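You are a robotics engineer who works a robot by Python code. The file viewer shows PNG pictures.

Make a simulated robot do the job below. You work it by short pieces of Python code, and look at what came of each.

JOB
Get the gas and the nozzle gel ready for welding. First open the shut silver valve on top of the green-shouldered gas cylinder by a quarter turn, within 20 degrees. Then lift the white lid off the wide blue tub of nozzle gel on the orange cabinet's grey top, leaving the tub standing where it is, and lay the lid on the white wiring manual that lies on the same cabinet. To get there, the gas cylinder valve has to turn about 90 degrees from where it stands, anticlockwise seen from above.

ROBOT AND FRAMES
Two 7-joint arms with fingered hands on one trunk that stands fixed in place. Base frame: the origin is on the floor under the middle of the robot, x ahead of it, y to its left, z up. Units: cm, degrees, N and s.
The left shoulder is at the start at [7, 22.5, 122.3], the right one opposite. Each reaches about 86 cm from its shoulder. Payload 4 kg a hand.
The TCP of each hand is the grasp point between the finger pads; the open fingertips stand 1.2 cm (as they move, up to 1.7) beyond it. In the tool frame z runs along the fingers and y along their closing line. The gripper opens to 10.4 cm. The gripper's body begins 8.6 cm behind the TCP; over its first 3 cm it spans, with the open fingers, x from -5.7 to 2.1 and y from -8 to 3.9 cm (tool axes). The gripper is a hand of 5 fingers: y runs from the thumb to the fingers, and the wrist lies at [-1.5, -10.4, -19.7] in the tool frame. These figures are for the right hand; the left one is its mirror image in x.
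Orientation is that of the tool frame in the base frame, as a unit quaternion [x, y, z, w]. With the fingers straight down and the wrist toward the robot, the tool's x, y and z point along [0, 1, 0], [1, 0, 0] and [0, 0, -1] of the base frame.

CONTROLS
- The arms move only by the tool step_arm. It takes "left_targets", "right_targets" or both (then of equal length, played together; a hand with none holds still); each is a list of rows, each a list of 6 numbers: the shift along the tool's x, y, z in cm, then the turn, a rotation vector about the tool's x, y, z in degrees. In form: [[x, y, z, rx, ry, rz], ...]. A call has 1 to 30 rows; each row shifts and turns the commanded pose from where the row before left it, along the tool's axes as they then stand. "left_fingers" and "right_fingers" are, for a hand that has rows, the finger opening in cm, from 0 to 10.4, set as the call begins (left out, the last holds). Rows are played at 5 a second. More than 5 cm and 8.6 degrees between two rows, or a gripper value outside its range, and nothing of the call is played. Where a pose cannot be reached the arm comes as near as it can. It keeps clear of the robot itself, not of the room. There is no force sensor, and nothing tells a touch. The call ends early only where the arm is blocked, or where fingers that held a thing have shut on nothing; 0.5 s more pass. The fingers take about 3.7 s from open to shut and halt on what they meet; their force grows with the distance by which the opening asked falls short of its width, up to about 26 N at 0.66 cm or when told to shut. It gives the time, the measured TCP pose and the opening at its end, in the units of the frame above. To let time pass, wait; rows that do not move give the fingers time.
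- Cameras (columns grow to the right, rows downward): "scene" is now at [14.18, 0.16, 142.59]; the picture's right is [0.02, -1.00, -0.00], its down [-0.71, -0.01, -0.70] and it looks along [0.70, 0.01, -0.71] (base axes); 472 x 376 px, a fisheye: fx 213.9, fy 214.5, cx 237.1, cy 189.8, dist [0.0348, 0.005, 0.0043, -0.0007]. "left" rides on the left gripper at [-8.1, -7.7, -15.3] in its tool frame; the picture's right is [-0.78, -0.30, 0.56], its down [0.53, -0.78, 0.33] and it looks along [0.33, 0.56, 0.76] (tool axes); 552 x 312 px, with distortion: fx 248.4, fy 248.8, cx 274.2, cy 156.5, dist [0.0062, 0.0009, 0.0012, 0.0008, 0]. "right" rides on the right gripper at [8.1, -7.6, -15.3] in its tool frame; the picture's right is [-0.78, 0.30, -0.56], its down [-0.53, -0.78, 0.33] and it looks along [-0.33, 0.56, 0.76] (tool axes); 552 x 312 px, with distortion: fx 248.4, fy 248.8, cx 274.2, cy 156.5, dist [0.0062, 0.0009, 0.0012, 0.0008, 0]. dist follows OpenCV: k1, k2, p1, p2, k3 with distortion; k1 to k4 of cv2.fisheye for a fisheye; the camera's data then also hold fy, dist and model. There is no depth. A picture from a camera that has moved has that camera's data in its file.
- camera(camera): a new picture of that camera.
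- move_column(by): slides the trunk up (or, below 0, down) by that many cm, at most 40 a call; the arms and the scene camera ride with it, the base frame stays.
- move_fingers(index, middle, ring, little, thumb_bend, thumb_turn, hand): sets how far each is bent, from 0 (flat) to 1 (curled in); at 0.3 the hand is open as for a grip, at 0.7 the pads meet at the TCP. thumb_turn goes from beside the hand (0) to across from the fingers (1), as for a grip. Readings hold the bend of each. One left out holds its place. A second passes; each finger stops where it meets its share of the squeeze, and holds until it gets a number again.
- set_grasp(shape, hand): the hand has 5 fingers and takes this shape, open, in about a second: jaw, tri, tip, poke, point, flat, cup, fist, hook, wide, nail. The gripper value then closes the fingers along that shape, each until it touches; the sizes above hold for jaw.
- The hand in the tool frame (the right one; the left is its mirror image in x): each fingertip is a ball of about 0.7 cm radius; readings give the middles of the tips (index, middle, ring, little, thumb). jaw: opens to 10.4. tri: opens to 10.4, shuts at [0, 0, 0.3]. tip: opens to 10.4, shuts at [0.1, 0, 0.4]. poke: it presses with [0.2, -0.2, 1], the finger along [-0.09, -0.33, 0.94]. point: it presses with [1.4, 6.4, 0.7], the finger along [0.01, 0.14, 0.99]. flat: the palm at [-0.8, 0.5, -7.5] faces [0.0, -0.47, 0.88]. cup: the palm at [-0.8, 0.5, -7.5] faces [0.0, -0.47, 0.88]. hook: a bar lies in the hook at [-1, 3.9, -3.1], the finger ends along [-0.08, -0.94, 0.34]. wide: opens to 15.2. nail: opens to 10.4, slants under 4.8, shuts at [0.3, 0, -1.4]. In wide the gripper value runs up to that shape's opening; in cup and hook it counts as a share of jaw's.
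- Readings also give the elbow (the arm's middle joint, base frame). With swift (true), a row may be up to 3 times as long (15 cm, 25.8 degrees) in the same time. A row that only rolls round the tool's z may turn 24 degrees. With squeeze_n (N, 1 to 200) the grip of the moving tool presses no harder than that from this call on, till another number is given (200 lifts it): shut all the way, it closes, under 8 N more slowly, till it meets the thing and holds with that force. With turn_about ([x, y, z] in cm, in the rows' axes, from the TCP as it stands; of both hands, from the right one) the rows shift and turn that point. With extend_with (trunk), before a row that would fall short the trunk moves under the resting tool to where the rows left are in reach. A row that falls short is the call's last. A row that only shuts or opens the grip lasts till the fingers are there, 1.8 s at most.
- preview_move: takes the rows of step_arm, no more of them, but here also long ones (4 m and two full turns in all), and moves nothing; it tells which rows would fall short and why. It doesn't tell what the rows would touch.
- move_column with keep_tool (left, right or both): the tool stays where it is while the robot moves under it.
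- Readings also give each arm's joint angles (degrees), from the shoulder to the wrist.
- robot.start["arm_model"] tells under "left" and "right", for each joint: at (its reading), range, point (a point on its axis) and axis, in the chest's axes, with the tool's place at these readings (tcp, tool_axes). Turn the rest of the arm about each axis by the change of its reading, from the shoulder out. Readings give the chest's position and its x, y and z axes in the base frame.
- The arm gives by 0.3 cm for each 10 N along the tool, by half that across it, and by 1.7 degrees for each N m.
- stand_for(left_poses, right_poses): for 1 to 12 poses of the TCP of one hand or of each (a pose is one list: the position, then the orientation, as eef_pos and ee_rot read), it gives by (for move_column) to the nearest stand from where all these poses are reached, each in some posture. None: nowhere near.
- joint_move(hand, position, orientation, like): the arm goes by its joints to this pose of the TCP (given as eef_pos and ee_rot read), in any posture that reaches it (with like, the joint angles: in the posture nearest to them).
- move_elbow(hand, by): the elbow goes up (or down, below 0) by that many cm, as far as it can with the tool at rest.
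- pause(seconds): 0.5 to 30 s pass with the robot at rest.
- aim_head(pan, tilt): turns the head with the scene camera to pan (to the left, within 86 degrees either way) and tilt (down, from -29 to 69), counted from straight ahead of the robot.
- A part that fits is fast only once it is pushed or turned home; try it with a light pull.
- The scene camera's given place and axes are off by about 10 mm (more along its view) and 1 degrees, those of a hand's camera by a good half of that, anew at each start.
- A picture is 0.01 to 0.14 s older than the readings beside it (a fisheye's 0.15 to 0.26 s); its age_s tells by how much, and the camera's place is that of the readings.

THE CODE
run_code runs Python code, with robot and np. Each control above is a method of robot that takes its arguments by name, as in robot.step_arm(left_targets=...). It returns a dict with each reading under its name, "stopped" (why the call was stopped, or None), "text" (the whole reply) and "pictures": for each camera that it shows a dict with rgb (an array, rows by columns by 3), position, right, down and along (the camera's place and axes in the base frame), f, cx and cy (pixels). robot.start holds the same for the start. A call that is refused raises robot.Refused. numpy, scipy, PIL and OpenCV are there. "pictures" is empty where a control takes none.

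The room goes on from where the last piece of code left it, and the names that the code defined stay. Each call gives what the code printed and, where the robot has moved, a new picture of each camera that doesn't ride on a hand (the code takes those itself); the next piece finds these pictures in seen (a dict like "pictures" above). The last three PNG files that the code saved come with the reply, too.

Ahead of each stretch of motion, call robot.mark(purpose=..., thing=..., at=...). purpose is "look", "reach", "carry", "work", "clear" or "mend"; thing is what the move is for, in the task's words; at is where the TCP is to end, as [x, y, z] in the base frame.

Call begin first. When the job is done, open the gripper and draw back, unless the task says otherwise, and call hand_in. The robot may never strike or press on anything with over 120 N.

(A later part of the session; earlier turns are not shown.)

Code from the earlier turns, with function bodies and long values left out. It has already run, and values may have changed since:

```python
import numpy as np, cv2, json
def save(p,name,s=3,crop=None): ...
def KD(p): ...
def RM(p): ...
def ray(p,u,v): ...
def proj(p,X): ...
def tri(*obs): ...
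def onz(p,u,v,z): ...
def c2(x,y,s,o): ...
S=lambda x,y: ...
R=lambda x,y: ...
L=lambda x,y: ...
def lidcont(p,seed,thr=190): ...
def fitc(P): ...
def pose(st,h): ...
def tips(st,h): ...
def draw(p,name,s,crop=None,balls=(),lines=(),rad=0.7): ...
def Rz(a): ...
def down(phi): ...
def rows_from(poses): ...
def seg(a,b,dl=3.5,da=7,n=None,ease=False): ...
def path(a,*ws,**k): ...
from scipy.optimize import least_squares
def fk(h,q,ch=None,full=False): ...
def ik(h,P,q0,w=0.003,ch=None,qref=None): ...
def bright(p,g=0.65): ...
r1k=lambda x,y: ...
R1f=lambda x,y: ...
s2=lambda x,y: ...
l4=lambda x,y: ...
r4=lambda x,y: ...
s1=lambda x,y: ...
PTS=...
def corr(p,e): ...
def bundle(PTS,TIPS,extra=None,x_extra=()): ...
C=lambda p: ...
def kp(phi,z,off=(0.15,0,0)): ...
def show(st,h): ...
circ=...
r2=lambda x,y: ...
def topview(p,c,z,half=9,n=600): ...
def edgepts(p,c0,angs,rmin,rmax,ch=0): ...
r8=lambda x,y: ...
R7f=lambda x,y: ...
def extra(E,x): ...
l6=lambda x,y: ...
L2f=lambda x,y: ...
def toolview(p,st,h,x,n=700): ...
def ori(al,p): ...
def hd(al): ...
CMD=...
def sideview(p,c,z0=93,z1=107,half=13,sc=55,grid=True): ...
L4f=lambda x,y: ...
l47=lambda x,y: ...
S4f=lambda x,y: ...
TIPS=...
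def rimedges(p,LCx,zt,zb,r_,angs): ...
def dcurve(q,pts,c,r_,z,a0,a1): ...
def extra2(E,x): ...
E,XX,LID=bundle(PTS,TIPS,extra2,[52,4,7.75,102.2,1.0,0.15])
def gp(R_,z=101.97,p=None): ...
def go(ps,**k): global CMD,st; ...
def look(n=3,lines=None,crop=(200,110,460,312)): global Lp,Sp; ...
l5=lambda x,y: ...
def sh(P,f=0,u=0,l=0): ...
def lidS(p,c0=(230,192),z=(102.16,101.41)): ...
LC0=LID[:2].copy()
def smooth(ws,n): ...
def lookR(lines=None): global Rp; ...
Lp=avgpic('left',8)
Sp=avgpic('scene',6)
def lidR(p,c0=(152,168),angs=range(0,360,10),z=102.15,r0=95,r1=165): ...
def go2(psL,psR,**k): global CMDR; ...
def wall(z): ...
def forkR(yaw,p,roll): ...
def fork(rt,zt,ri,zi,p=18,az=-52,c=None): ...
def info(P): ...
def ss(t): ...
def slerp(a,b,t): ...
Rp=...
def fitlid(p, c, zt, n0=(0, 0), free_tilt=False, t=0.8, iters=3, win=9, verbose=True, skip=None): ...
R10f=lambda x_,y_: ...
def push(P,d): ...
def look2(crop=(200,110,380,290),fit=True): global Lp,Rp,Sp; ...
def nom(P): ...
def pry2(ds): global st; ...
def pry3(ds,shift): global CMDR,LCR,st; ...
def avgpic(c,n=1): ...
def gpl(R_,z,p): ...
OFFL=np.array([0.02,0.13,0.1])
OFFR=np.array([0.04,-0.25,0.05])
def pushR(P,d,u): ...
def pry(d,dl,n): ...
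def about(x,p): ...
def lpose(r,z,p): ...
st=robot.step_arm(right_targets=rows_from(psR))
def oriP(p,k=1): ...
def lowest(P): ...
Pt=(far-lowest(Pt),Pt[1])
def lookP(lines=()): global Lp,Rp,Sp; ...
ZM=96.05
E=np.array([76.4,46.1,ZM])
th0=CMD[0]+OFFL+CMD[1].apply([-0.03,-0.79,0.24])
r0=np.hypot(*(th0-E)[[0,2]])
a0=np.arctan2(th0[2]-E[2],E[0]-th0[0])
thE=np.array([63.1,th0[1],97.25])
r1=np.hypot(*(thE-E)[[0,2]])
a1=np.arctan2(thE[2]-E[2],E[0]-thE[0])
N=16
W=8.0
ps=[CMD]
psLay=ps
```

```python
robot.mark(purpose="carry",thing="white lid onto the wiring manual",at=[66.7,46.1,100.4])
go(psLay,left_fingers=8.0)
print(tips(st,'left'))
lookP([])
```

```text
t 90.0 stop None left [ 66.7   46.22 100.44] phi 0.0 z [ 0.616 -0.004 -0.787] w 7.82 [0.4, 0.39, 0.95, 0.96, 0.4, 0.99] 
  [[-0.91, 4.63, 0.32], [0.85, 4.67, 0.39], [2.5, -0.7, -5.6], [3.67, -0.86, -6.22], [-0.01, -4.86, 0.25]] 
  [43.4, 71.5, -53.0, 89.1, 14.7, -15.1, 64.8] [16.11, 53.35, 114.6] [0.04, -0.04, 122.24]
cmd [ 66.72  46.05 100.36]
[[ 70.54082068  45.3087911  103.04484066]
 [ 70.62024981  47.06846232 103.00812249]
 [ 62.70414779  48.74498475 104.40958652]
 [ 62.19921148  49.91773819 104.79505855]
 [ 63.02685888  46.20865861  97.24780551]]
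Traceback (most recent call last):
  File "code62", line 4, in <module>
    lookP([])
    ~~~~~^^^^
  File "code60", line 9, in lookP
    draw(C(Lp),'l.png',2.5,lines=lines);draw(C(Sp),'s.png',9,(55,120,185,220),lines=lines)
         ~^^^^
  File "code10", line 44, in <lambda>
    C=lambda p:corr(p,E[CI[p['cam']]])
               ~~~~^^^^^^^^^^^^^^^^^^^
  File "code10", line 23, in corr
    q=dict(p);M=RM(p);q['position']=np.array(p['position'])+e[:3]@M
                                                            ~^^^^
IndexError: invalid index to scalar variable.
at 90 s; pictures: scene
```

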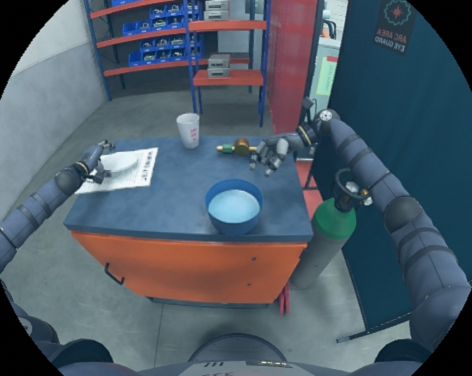

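```python
import linecache
from scipy.optimize import OptimizeResult
for k_,v_ in list(globals().items()):
    if isinstance(v_,OptimizeResult): print(k_,len(v_.x),np.round(v_.x[:18],3))
    elif isinstance(v_,np.ndarray) and (v_.shape in [(3,6),(18,),(6,),(2,6)]): print(k_,v_.shape,v_.round(3))
    elif isinstance(v_,dict) and 'cam' in v_ and 'position' in v_: print('pic',k_,v_['cam'],type(v_['position']).__name__,np.round(v_['position'],2),id(v_['rgb'])%100000)
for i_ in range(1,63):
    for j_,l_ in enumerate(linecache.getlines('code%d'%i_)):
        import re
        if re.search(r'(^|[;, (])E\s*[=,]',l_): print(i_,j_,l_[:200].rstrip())
```

```text
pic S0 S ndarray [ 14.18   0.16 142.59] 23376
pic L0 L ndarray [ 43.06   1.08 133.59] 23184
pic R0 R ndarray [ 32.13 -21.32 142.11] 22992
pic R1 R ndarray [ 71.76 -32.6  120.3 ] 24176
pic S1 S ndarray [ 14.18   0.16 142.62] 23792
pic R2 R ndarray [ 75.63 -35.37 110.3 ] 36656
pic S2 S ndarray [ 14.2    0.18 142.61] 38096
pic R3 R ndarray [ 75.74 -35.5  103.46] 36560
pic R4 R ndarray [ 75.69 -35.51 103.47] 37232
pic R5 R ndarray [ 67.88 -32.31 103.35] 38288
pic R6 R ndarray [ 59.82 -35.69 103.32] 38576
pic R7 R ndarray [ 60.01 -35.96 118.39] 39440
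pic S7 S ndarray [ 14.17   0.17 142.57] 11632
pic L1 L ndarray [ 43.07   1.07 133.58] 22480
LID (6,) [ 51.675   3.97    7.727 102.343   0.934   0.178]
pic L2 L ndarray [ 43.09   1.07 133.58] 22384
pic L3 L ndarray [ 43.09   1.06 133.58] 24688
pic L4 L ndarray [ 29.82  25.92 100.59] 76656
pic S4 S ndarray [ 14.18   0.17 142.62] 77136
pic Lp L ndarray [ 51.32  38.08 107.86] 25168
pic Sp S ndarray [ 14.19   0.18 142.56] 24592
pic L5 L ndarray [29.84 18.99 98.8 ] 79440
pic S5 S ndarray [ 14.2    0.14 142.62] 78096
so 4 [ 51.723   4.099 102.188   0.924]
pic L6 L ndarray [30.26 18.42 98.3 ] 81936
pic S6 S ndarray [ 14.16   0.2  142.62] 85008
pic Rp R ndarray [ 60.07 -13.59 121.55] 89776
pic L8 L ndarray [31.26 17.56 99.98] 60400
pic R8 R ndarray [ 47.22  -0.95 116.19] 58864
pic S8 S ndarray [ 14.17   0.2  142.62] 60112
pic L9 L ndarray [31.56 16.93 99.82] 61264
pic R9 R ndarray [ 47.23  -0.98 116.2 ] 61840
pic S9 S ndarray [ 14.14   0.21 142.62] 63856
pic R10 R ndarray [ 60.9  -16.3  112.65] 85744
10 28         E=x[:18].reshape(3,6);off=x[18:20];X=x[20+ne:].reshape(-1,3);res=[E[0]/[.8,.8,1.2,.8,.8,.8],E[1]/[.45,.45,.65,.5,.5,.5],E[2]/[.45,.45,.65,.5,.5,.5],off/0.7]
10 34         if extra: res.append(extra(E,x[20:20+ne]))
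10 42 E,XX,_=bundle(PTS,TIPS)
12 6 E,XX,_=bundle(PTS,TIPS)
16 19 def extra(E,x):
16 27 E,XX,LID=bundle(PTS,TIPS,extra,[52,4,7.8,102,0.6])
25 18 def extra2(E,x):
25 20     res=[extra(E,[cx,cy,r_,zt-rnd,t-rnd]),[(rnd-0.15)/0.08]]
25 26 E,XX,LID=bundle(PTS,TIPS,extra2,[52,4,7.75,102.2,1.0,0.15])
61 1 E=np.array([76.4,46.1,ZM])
at 90 s; pictures: none, as the robot has not moved
```

```python
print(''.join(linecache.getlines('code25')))
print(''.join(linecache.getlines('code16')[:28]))
E=np.zeros((3,6))
lookP([])
```

```text
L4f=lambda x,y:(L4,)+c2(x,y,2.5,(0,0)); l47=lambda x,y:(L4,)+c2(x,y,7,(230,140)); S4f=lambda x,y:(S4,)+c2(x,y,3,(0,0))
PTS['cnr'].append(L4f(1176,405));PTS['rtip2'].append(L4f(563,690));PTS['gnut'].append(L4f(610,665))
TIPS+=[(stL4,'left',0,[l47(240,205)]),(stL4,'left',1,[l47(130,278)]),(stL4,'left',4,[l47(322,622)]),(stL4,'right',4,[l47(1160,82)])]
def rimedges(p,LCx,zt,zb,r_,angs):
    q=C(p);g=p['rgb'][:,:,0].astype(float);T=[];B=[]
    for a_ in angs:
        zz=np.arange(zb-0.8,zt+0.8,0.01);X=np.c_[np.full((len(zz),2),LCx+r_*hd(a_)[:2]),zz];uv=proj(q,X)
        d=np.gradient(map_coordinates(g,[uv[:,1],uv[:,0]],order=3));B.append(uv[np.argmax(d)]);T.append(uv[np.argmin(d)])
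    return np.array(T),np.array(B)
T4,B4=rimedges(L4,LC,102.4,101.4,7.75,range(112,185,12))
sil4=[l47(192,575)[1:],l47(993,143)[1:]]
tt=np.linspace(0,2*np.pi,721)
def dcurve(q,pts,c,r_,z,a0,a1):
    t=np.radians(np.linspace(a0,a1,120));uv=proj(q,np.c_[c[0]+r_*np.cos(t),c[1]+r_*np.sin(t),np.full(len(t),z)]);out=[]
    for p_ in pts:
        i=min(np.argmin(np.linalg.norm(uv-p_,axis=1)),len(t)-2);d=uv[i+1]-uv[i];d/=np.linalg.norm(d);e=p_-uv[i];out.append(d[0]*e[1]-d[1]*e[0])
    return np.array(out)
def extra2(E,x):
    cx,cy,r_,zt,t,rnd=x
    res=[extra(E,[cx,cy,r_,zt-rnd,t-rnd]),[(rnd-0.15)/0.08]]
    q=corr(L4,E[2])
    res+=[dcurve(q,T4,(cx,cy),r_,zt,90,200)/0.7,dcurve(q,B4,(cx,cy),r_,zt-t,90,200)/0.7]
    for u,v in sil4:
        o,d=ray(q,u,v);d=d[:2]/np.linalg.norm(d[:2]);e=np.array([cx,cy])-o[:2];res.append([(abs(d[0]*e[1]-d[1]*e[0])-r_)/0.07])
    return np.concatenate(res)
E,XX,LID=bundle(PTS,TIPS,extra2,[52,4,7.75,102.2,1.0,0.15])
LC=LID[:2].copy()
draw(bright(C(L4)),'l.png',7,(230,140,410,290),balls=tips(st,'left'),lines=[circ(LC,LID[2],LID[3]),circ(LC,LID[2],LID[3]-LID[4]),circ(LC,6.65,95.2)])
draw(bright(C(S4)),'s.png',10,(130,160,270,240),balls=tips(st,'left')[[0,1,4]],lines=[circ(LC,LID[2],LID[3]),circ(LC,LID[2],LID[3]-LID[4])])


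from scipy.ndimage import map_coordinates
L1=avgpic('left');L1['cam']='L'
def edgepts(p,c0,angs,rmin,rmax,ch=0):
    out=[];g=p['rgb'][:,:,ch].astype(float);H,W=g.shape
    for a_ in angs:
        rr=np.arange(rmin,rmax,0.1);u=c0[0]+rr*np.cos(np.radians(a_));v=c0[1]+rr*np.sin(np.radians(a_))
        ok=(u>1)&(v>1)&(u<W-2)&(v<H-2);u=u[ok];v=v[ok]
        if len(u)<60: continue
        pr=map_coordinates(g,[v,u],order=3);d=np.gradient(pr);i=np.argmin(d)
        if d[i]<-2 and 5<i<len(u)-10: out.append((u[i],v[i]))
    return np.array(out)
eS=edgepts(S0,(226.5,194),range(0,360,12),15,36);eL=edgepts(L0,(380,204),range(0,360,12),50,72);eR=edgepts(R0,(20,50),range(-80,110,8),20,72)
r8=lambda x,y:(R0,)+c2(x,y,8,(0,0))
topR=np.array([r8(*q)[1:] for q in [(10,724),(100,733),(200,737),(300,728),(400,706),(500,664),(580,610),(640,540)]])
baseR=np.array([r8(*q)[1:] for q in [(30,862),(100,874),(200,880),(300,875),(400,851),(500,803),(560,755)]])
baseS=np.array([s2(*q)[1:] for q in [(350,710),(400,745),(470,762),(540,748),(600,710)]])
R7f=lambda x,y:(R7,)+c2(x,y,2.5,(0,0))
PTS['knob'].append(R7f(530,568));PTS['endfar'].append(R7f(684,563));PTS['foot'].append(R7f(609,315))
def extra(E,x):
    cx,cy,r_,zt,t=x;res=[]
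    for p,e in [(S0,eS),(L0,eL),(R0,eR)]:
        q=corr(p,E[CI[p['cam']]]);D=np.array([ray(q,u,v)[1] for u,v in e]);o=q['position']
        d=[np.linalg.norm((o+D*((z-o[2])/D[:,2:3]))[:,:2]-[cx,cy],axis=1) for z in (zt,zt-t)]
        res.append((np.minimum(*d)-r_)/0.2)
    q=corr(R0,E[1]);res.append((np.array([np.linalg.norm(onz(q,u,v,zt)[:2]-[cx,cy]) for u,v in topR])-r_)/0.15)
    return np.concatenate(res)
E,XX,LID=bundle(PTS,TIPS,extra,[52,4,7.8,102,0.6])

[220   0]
at 90 s; pictures: l.png, s.png, r.png
```

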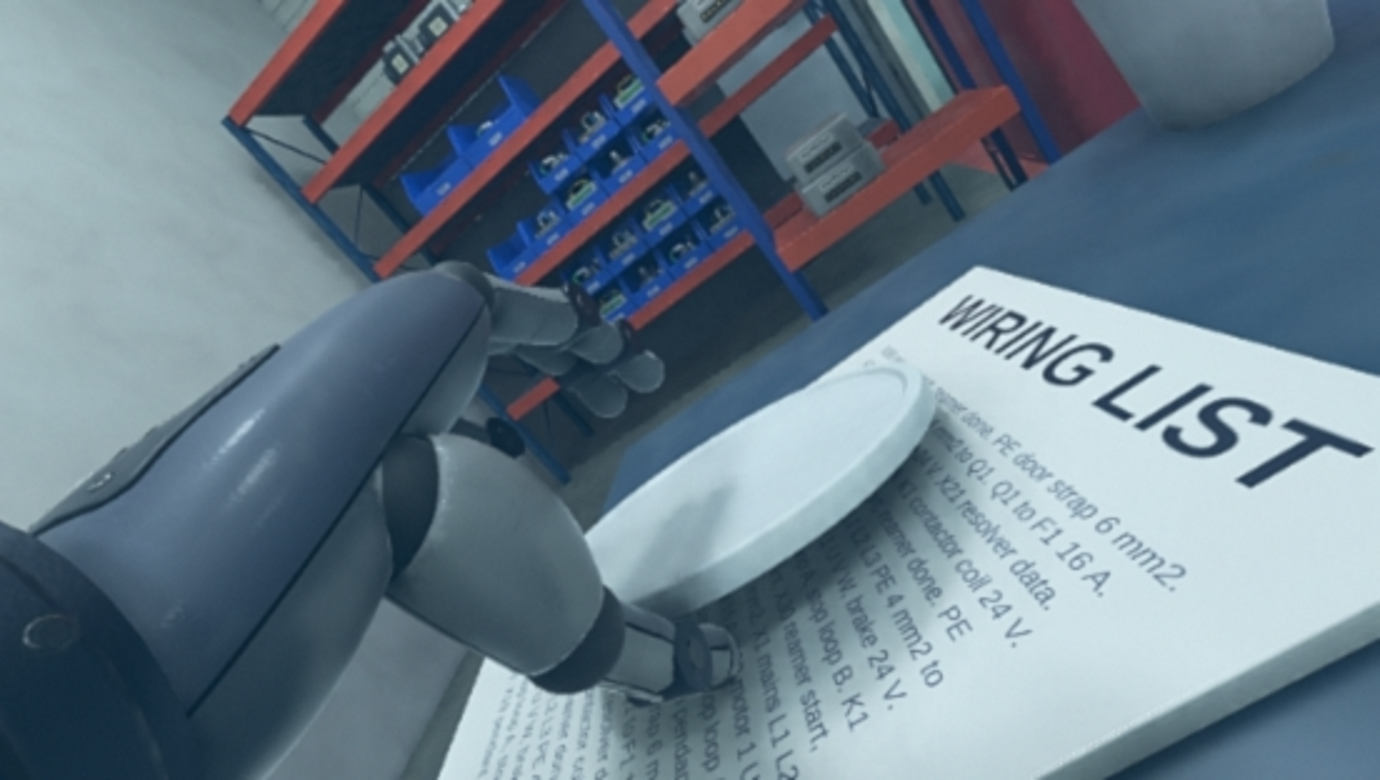

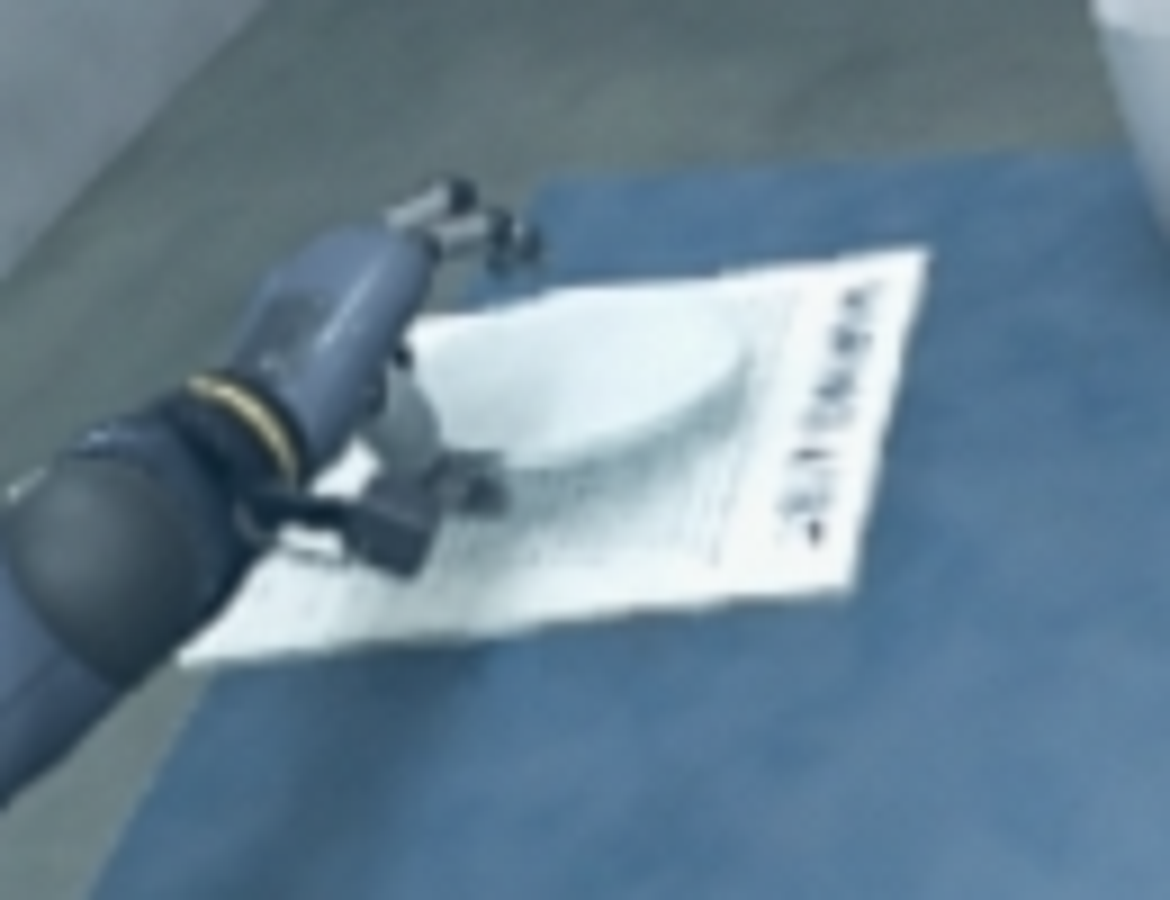

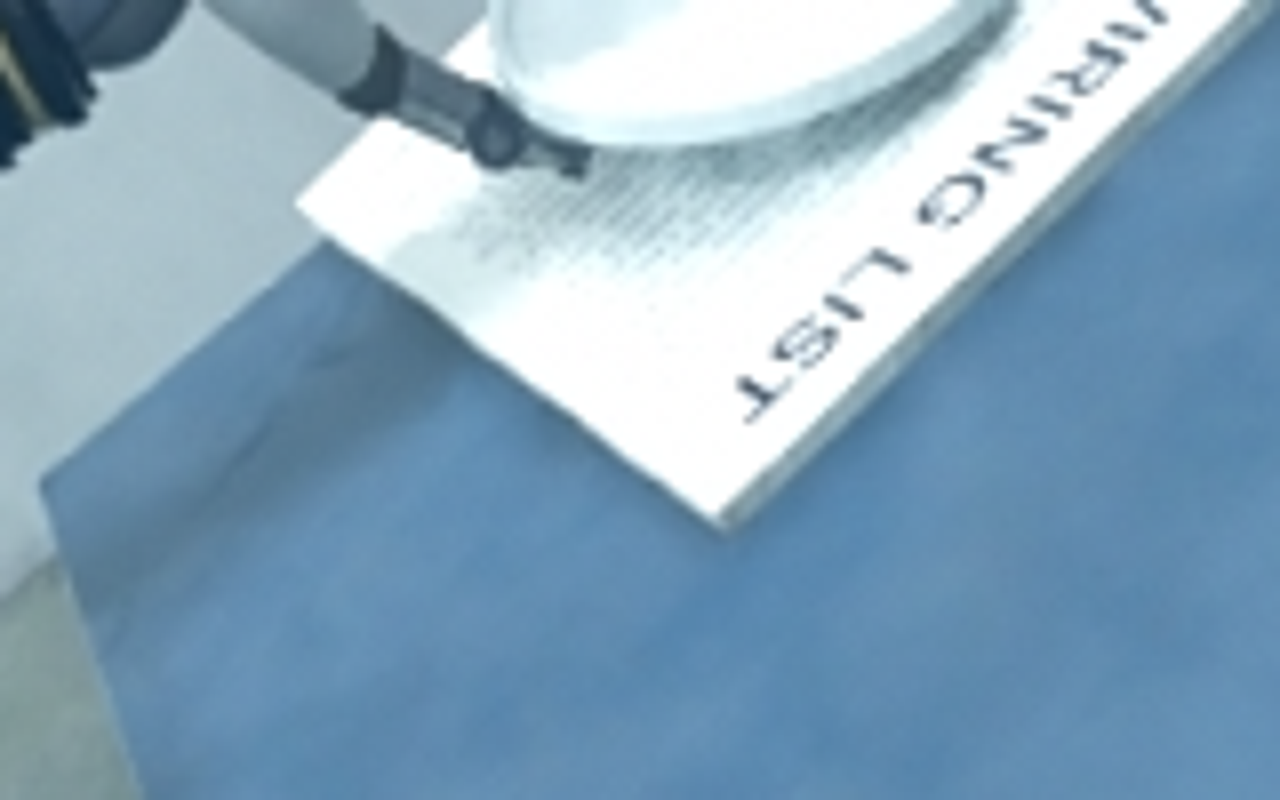

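```python
tt=np.linspace(0,2*np.pi,721)
E,XX,LID2=bundle(PTS,TIPS,extra2,[52,4,7.75,102.2,1.0,0.15])
print(E.round(2),LID2.round(3),LID.round(3))
ECAL=E.copy()
```

```text
[[-0.74  0.3  -0.17 -0.99  0.49 -0.05]
 [-0.32 -0.19 -0.57 -0.3  -0.4  -0.46]
 [ 0.36  0.13 -0.61 -0.04  1.04 -0.16]] 
 [[0.24 0.28 0.3  0.22 0.22 0.17]
 [0.17 0.12 0.23 0.14 0.16 0.15]
 [0.19 0.16 0.21 0.27 0.29 0.18]] [0.37 0.31] [0.29 0.3 ] rms 0.56 2.3
extra [ 51.68   3.97   7.73 102.34   0.93   0.18] [0.1  0.09 0.05 0.15 0.04 0.07]
knob [ 67.84 -43.5   88.74] [0.06 0.07 0.34]
endfar [ 71.26 -49.7   91.54] [0.07 0.12 0.34]
endnear [ 64.47 -50.05  91.04] [0.12 0.16 0.36]
foot [156.58 -54.66  -6.17] [4.14 1.   5.93]
foot2 [ 19.35 -62.41   1.85] [0.56 0.54 1.46]
cfr [ 89.67 -19.15  94.86] [1.3  0.22 1.06]
cnr [ 43.11 -19.15  95.18] [0.11 0.13 0.19]
rtip [77.28 -9.98 97.67] [0.54 0.15 0.5 ]
rnut [76.98 -7.68 98.23] [0.49 0.13 0.44]
rtip2 [77.7   8.9  97.52] [0.32 0.21 0.21]
gnut [77.52  5.14 97.43] [0.31 0.21 0.23]
lobe0 [ 70.64 -43.36  88.97] [0.15 0.26 0.73]
lobe1 [ 69.31 -45.85  89.1 ] [0.14 0.26 0.59]
lobe2 [ 66.48 -46.16  88.75] [0.22 0.29 0.63]
lobe3 [ 64.82 -43.61  88.84] [0.26 0.25 0.64]
lobe4 [ 66.4  -41.03  88.63] [0.26 0.23 0.72]
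lobe5 [ 69.3  -40.87  89.25] [0.16 0.18 0.63]
[[-0.74  0.3  -0.17 -0.99  0.49 -0.05]
 [-0.32 -0.19 -0.57 -0.3  -0.4  -0.46]
 [ 0.36  0.13 -0.61 -0.04  1.04 -0.16]] [ 51.675   3.97    7.727 102.343   0.934   0.178] [ 51.675   3.97    7.727 102.343   0.934   0.178]
at 90 s; pictures: none, as the robot has not moved
```

```python
THT=np.array([-0.01,-4.86,0.25])
thA=CMD[0]+CMD[1].apply(THT)
ps=[CMD]
for i_ in range(1,11):
    t_=i_/10; s_=0.3*t_+0.7*t_*t_*(3-2*t_)
    R_=ori(0,52+9*min(1,1.6*s_))
    ps.append((thA+np.array([-4.4*s_,0,-0.1*min(1,2*s_)])-R_.apply(THT),R_))
pv=robot.preview_move(left_targets=rows_from(ps))['text'];print(pv)
if pv.startswith('every row'):
    robot.mark(purpose="clear",thing="white lid",at=[float(x) for x in ps[-1][0].round(1)])
    go(ps)
    print(tips(st,'left'))
    lookP([])
```

```text
every row is in reach
left fingertips at the last pose, as now bent (base frame): [[67.1, 45.3, 101.7], [67.1, 47.1, 101.7], [59.4, 48.7, 104.4], [59.1, 49.9, 104.8], [58.7, 46.2, 97.2]]
t 92.3 stop None left [62.72 46.34 99.84] phi -0.1 z [ 0.484  0.001 -0.875] w 7.82 [0.4, 0.39, 0.95, 0.96, 0.4, 0.99] 
  [[-0.91, 4.63, 0.32], [0.85, 4.67, 0.39], [2.5, -0.7, -5.6], [3.67, -0.86, -6.22], [-0.01, -4.86, 0.25]] 
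  [54.1, 78.3, -66.2, 95.5, 34.7, -20.5, 52.2] [14.52, 54.4, 118.31] [0.03, -0.03, 122.24]
cmd [62.77 46.05 99.64]
[[ 66.92651368  45.42234938 101.79718165]
 [ 66.99716432  47.1823481  101.75828441]
 [ 59.4019147   48.83550804 104.40757589]
 [ 58.96324996  50.00515108 104.87491774]
 [ 58.58685523  46.33862824  97.27108731]]
[225   0]
at 92 s; pictures: scene, l.png, s.png, r.png
```

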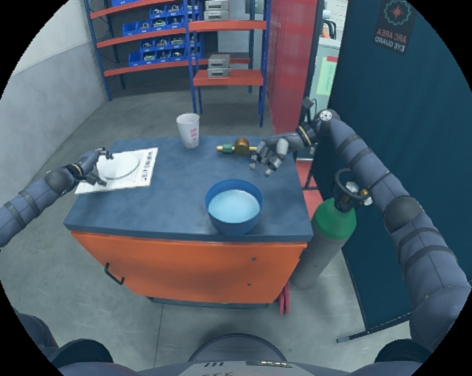

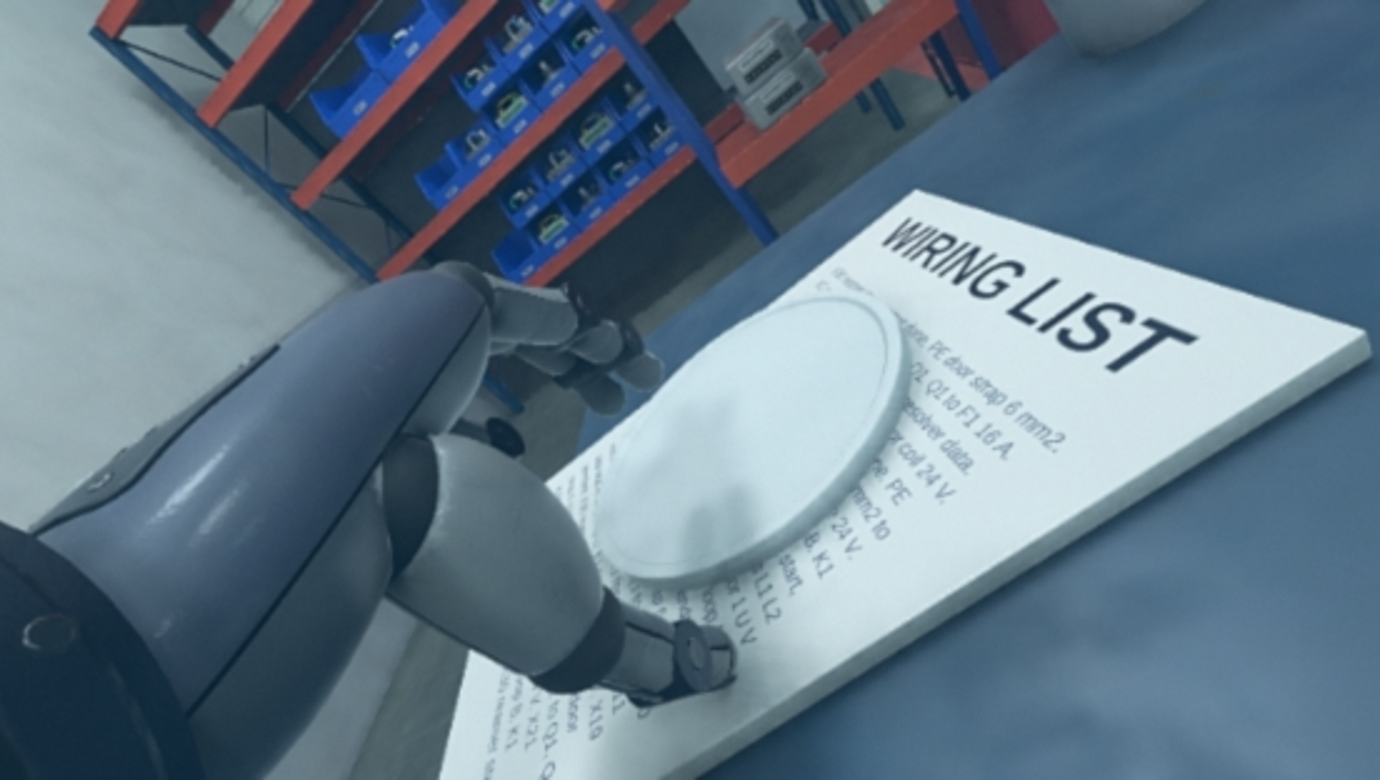

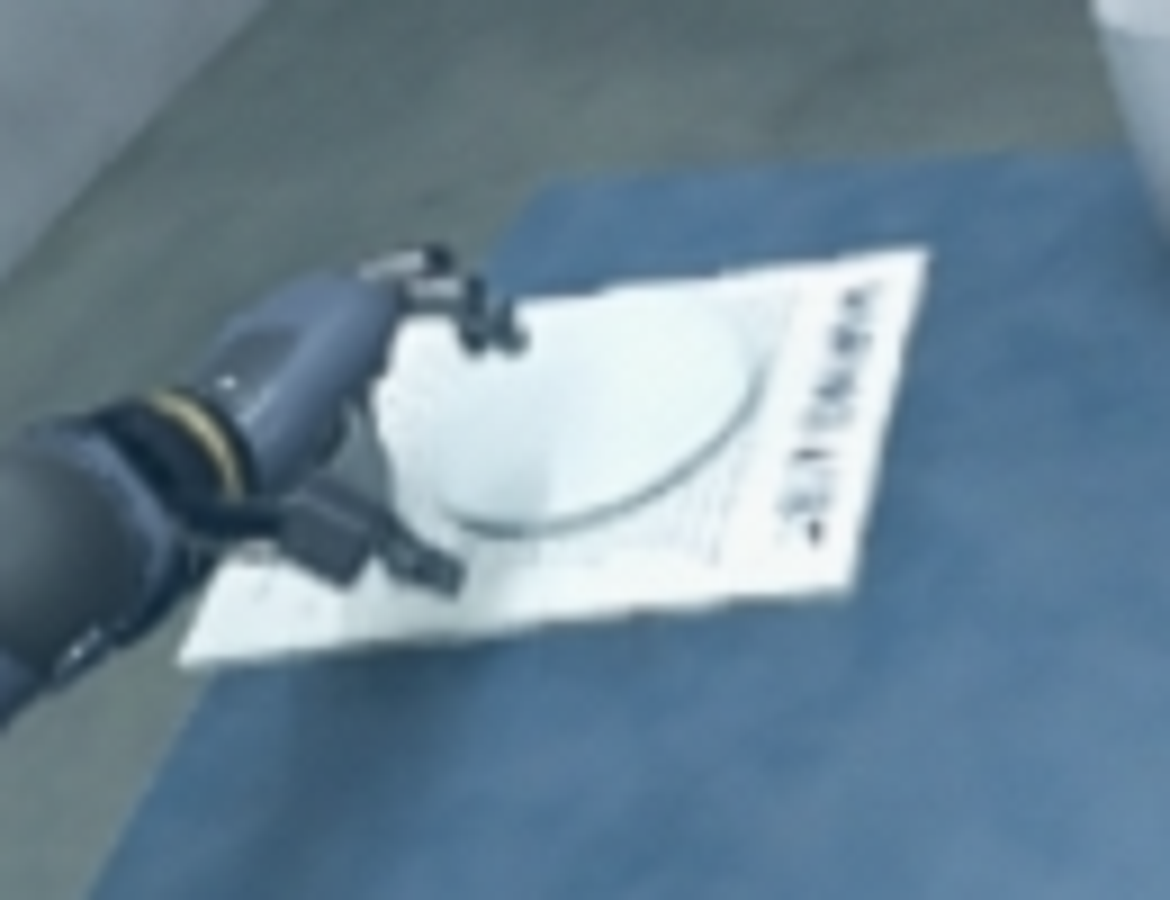

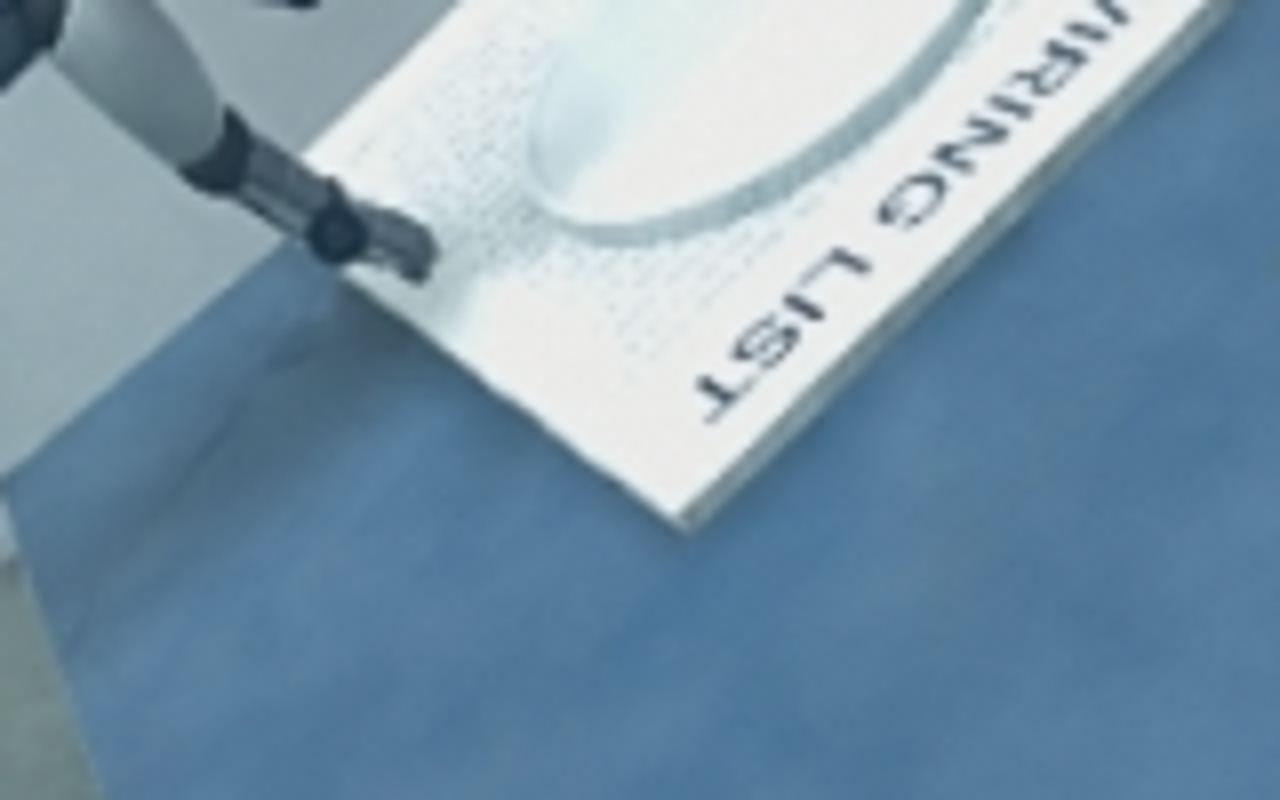

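```python
Lq=C(Lp)
pp=np.array([onz(Lq,x/2.5-.5,y/2.5-.5,96.0)[:2] for x,y in [(665,592),(720,583),(780,553),(840,500),(885,440),(908,385)]])
so=least_squares(lambda c:np.linalg.norm(pp-c,axis=1)-7.73,[69,46]);print('lid',so.x.round(2),so.fun.round(2));LIDC=so.x
print('manual corners',onz(Lq,917/2.5-.5,189/2.5-.5,96.0),onz(Lq,1365/2.5-.5,329/2.5-.5,96.0))
Sq=C(Sp)
MC=np.array([onz(Sq,55+x/9-.5,120+y/9-.5,96.0) for x,y in [(178,668),(853,592),(928,247)]]);print(MC)
MC=np.vstack([MC,MC[0]+MC[2]-MC[1],MC[0]])
draw(Lq,'l.png',2.5,lines=[circ(LIDC,7.73,96.0),circ(LIDC,7.73,96.9),MC])
TC=np.array([49.7,2.1])
Sp=avgpic('scene',4);Sp['cam']='S'
ln=[circ(TC,7.38,102),circ(TC,6.55,95.2),circ(LC0,6.55,95.2)]
draw(bright(C(Sp)),'s.png',9,(175,150,295,250),lines=ln)
draw(C(Rp),'r.png',2.5,lines=ln)
```

```text
lid [70.2 45.4] [-0.01  0.02  0.04 -0.05 -0.03  0.04]
manual corners [80.81718155 33.11062575 96.        ] [60.10947822 30.02131617 96.        ]
[[55.02474887 58.704005   96.        ]
 [59.53261798 29.49480055 96.        ]
 [80.77465212 32.94380442 96.        ]]
at 92 s; pictures: l.png, s.png, r.png
```

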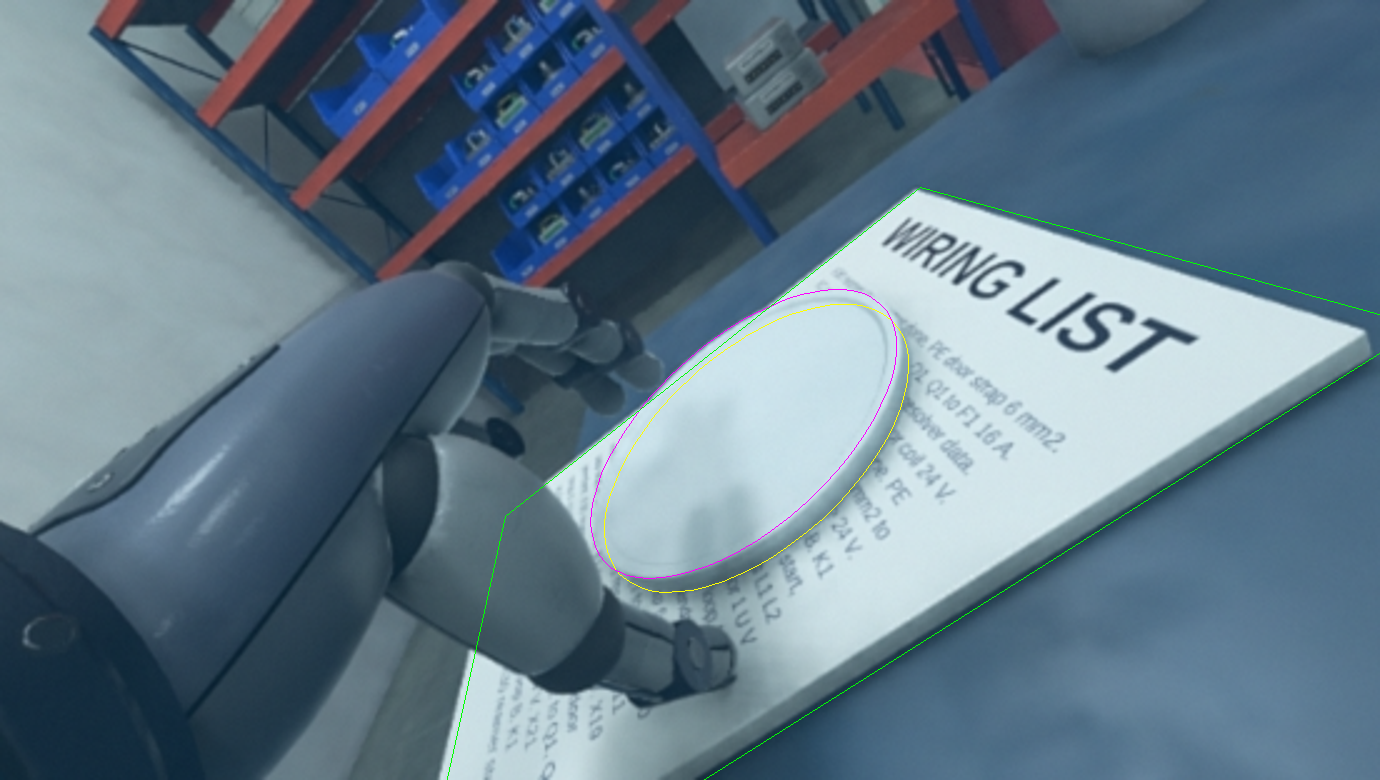

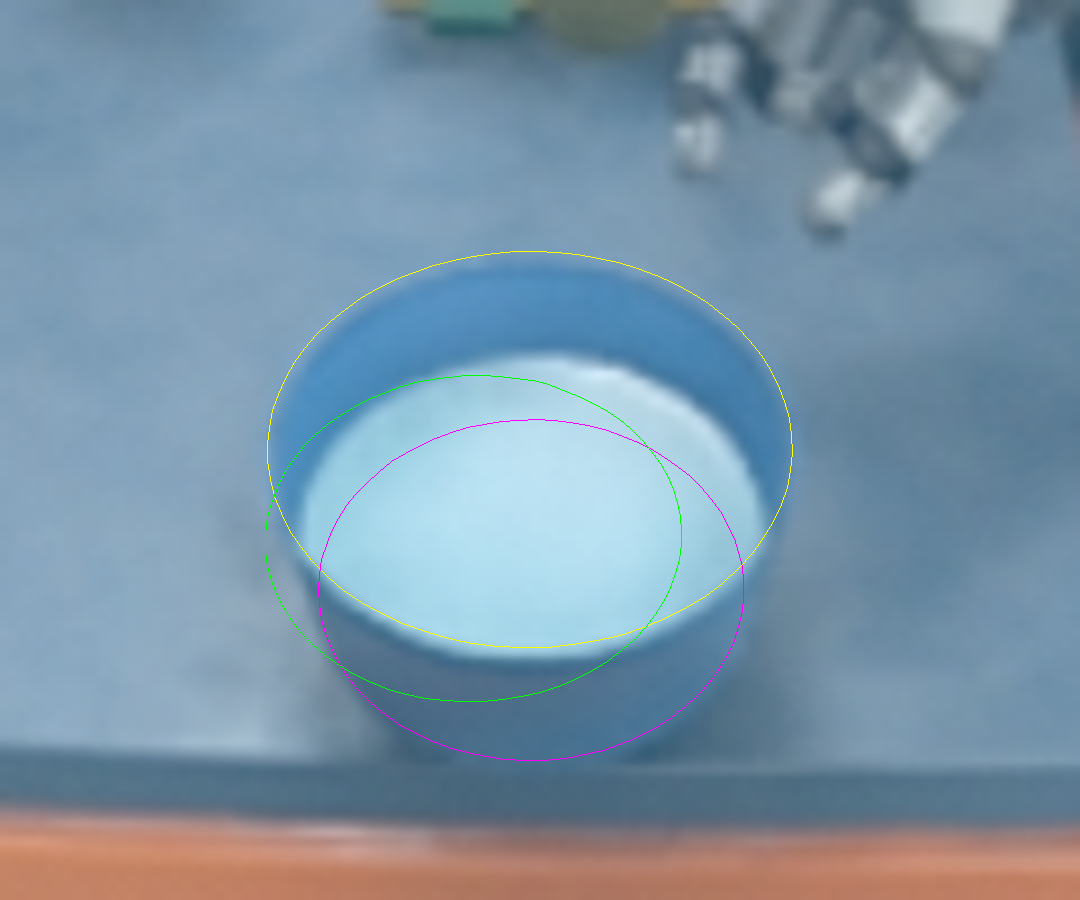

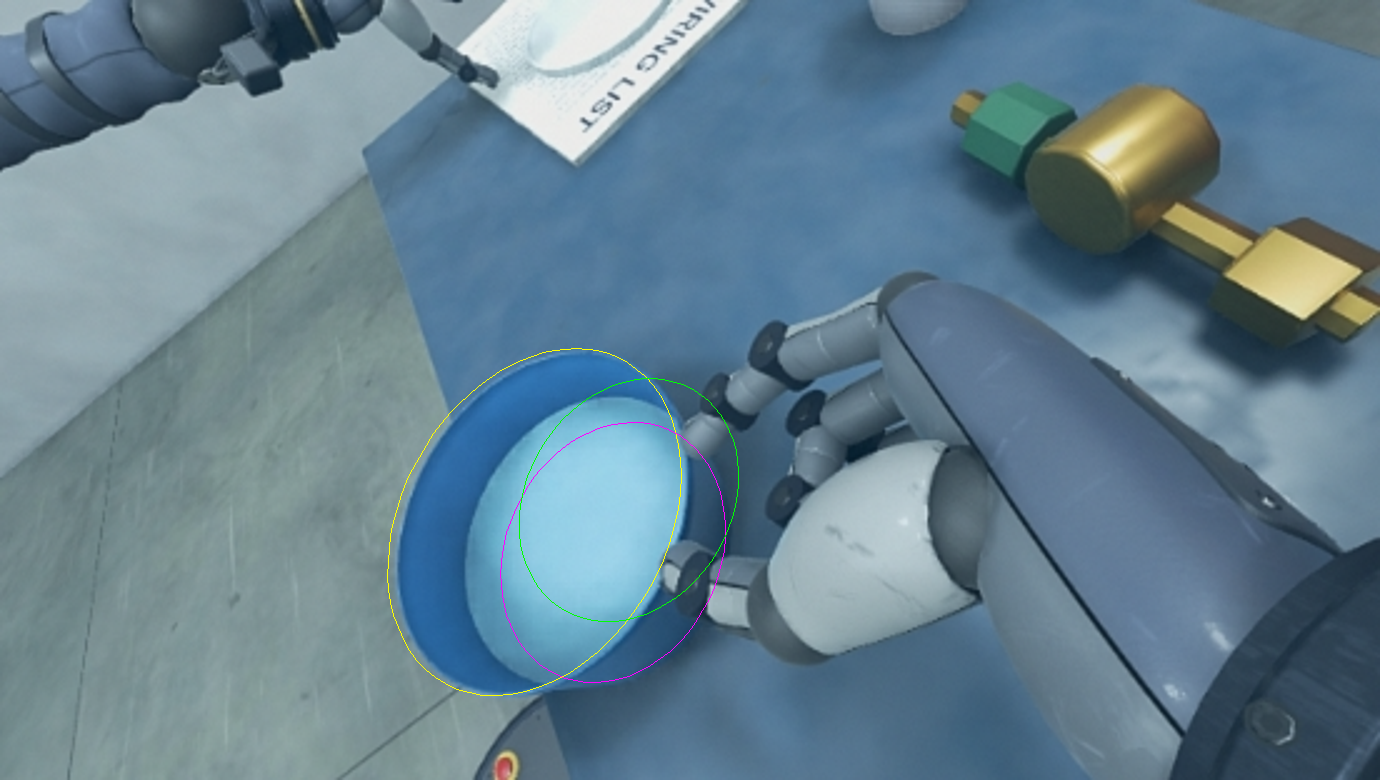

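```python
ps=smooth([CMD,(CMD[0]+[-1.5,0,5.0],CMD[1]),(np.array([52.,45.,115.]),ori(0,55))],8)
print(np.array([p_[0] for p_ in ps]).round(1))
pv=robot.preview_move(left_targets=rows_from(ps))['text'];print(pv)
if pv.startswith('every row'):
    robot.mark(purpose="clear",thing="white lid",at=[52,45,115])
    go(ps,left_fingers=10.4)
Sp=avgpic('scene',3);Sp['cam']='S';Rp=avgpic('right',2);Rp['cam']='R';Lp=avgpic('left',1);Lp['cam']='L'
draw(C(Lp),'l.png',2.5)
TC=np.array([49.6,1.95])
draw(C(Rp),'r.png',7,(140,125,310,290))
draw(bright(C(Sp)),'s.png',9,(175,150,295,250),lines=[circ(TC,7.38,101.65),circ(TC,6.55,95.2)])
print([wall(z_) for z_ in (96,99,100,101)])
```

```text
[[ 62.8  46.   99.6]
 [ 62.5  46.  100.8]
 [ 61.9  46.  102.9]
 [ 60.9  46.  105.5]
 [ 59.2  45.9 108.3]
 [ 57.1  45.7 110.8]
 [ 54.9  45.4 112.9]
 [ 53.1  45.1 114.3]
 [ 52.   45.  115. ]]
every row is in reach
left fingertips at the last pose, as now bent (base frame): [[56.1, 44.3, 117.5], [56.1, 46.1, 117.5], [48.2, 47.7, 119.3], [47.8, 48.9, 119.8], [48.2, 45.2, 112.1]]
t 94.4 stop None left [ 52.15  45.31 115.33] phi -0.2 z [ 0.577 -0.001 -0.817] w 9.7 [0.31, 0.3, 0.95, 0.96, 0.33, 0.98] 
  [[-0.93, 5.75, 0.25], [0.89, 5.96, 0.46], [2.5, -0.7, -5.6], [3.67, -0.86, -6.22], [0.04, -5.92, 0.24]] 
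  [68.9, 102.6, -66.3, 120.9, 50.3, -26.1, 48.1] [2.06, 55.24, 125.06] [0.03, -0.04, 122.22]
cmd [ 52.  45. 115.]
[6.6375, 7.0125, 7.1375, 7.2625]
at 95 s; pictures: scene, l.png, r.png, s.png
```

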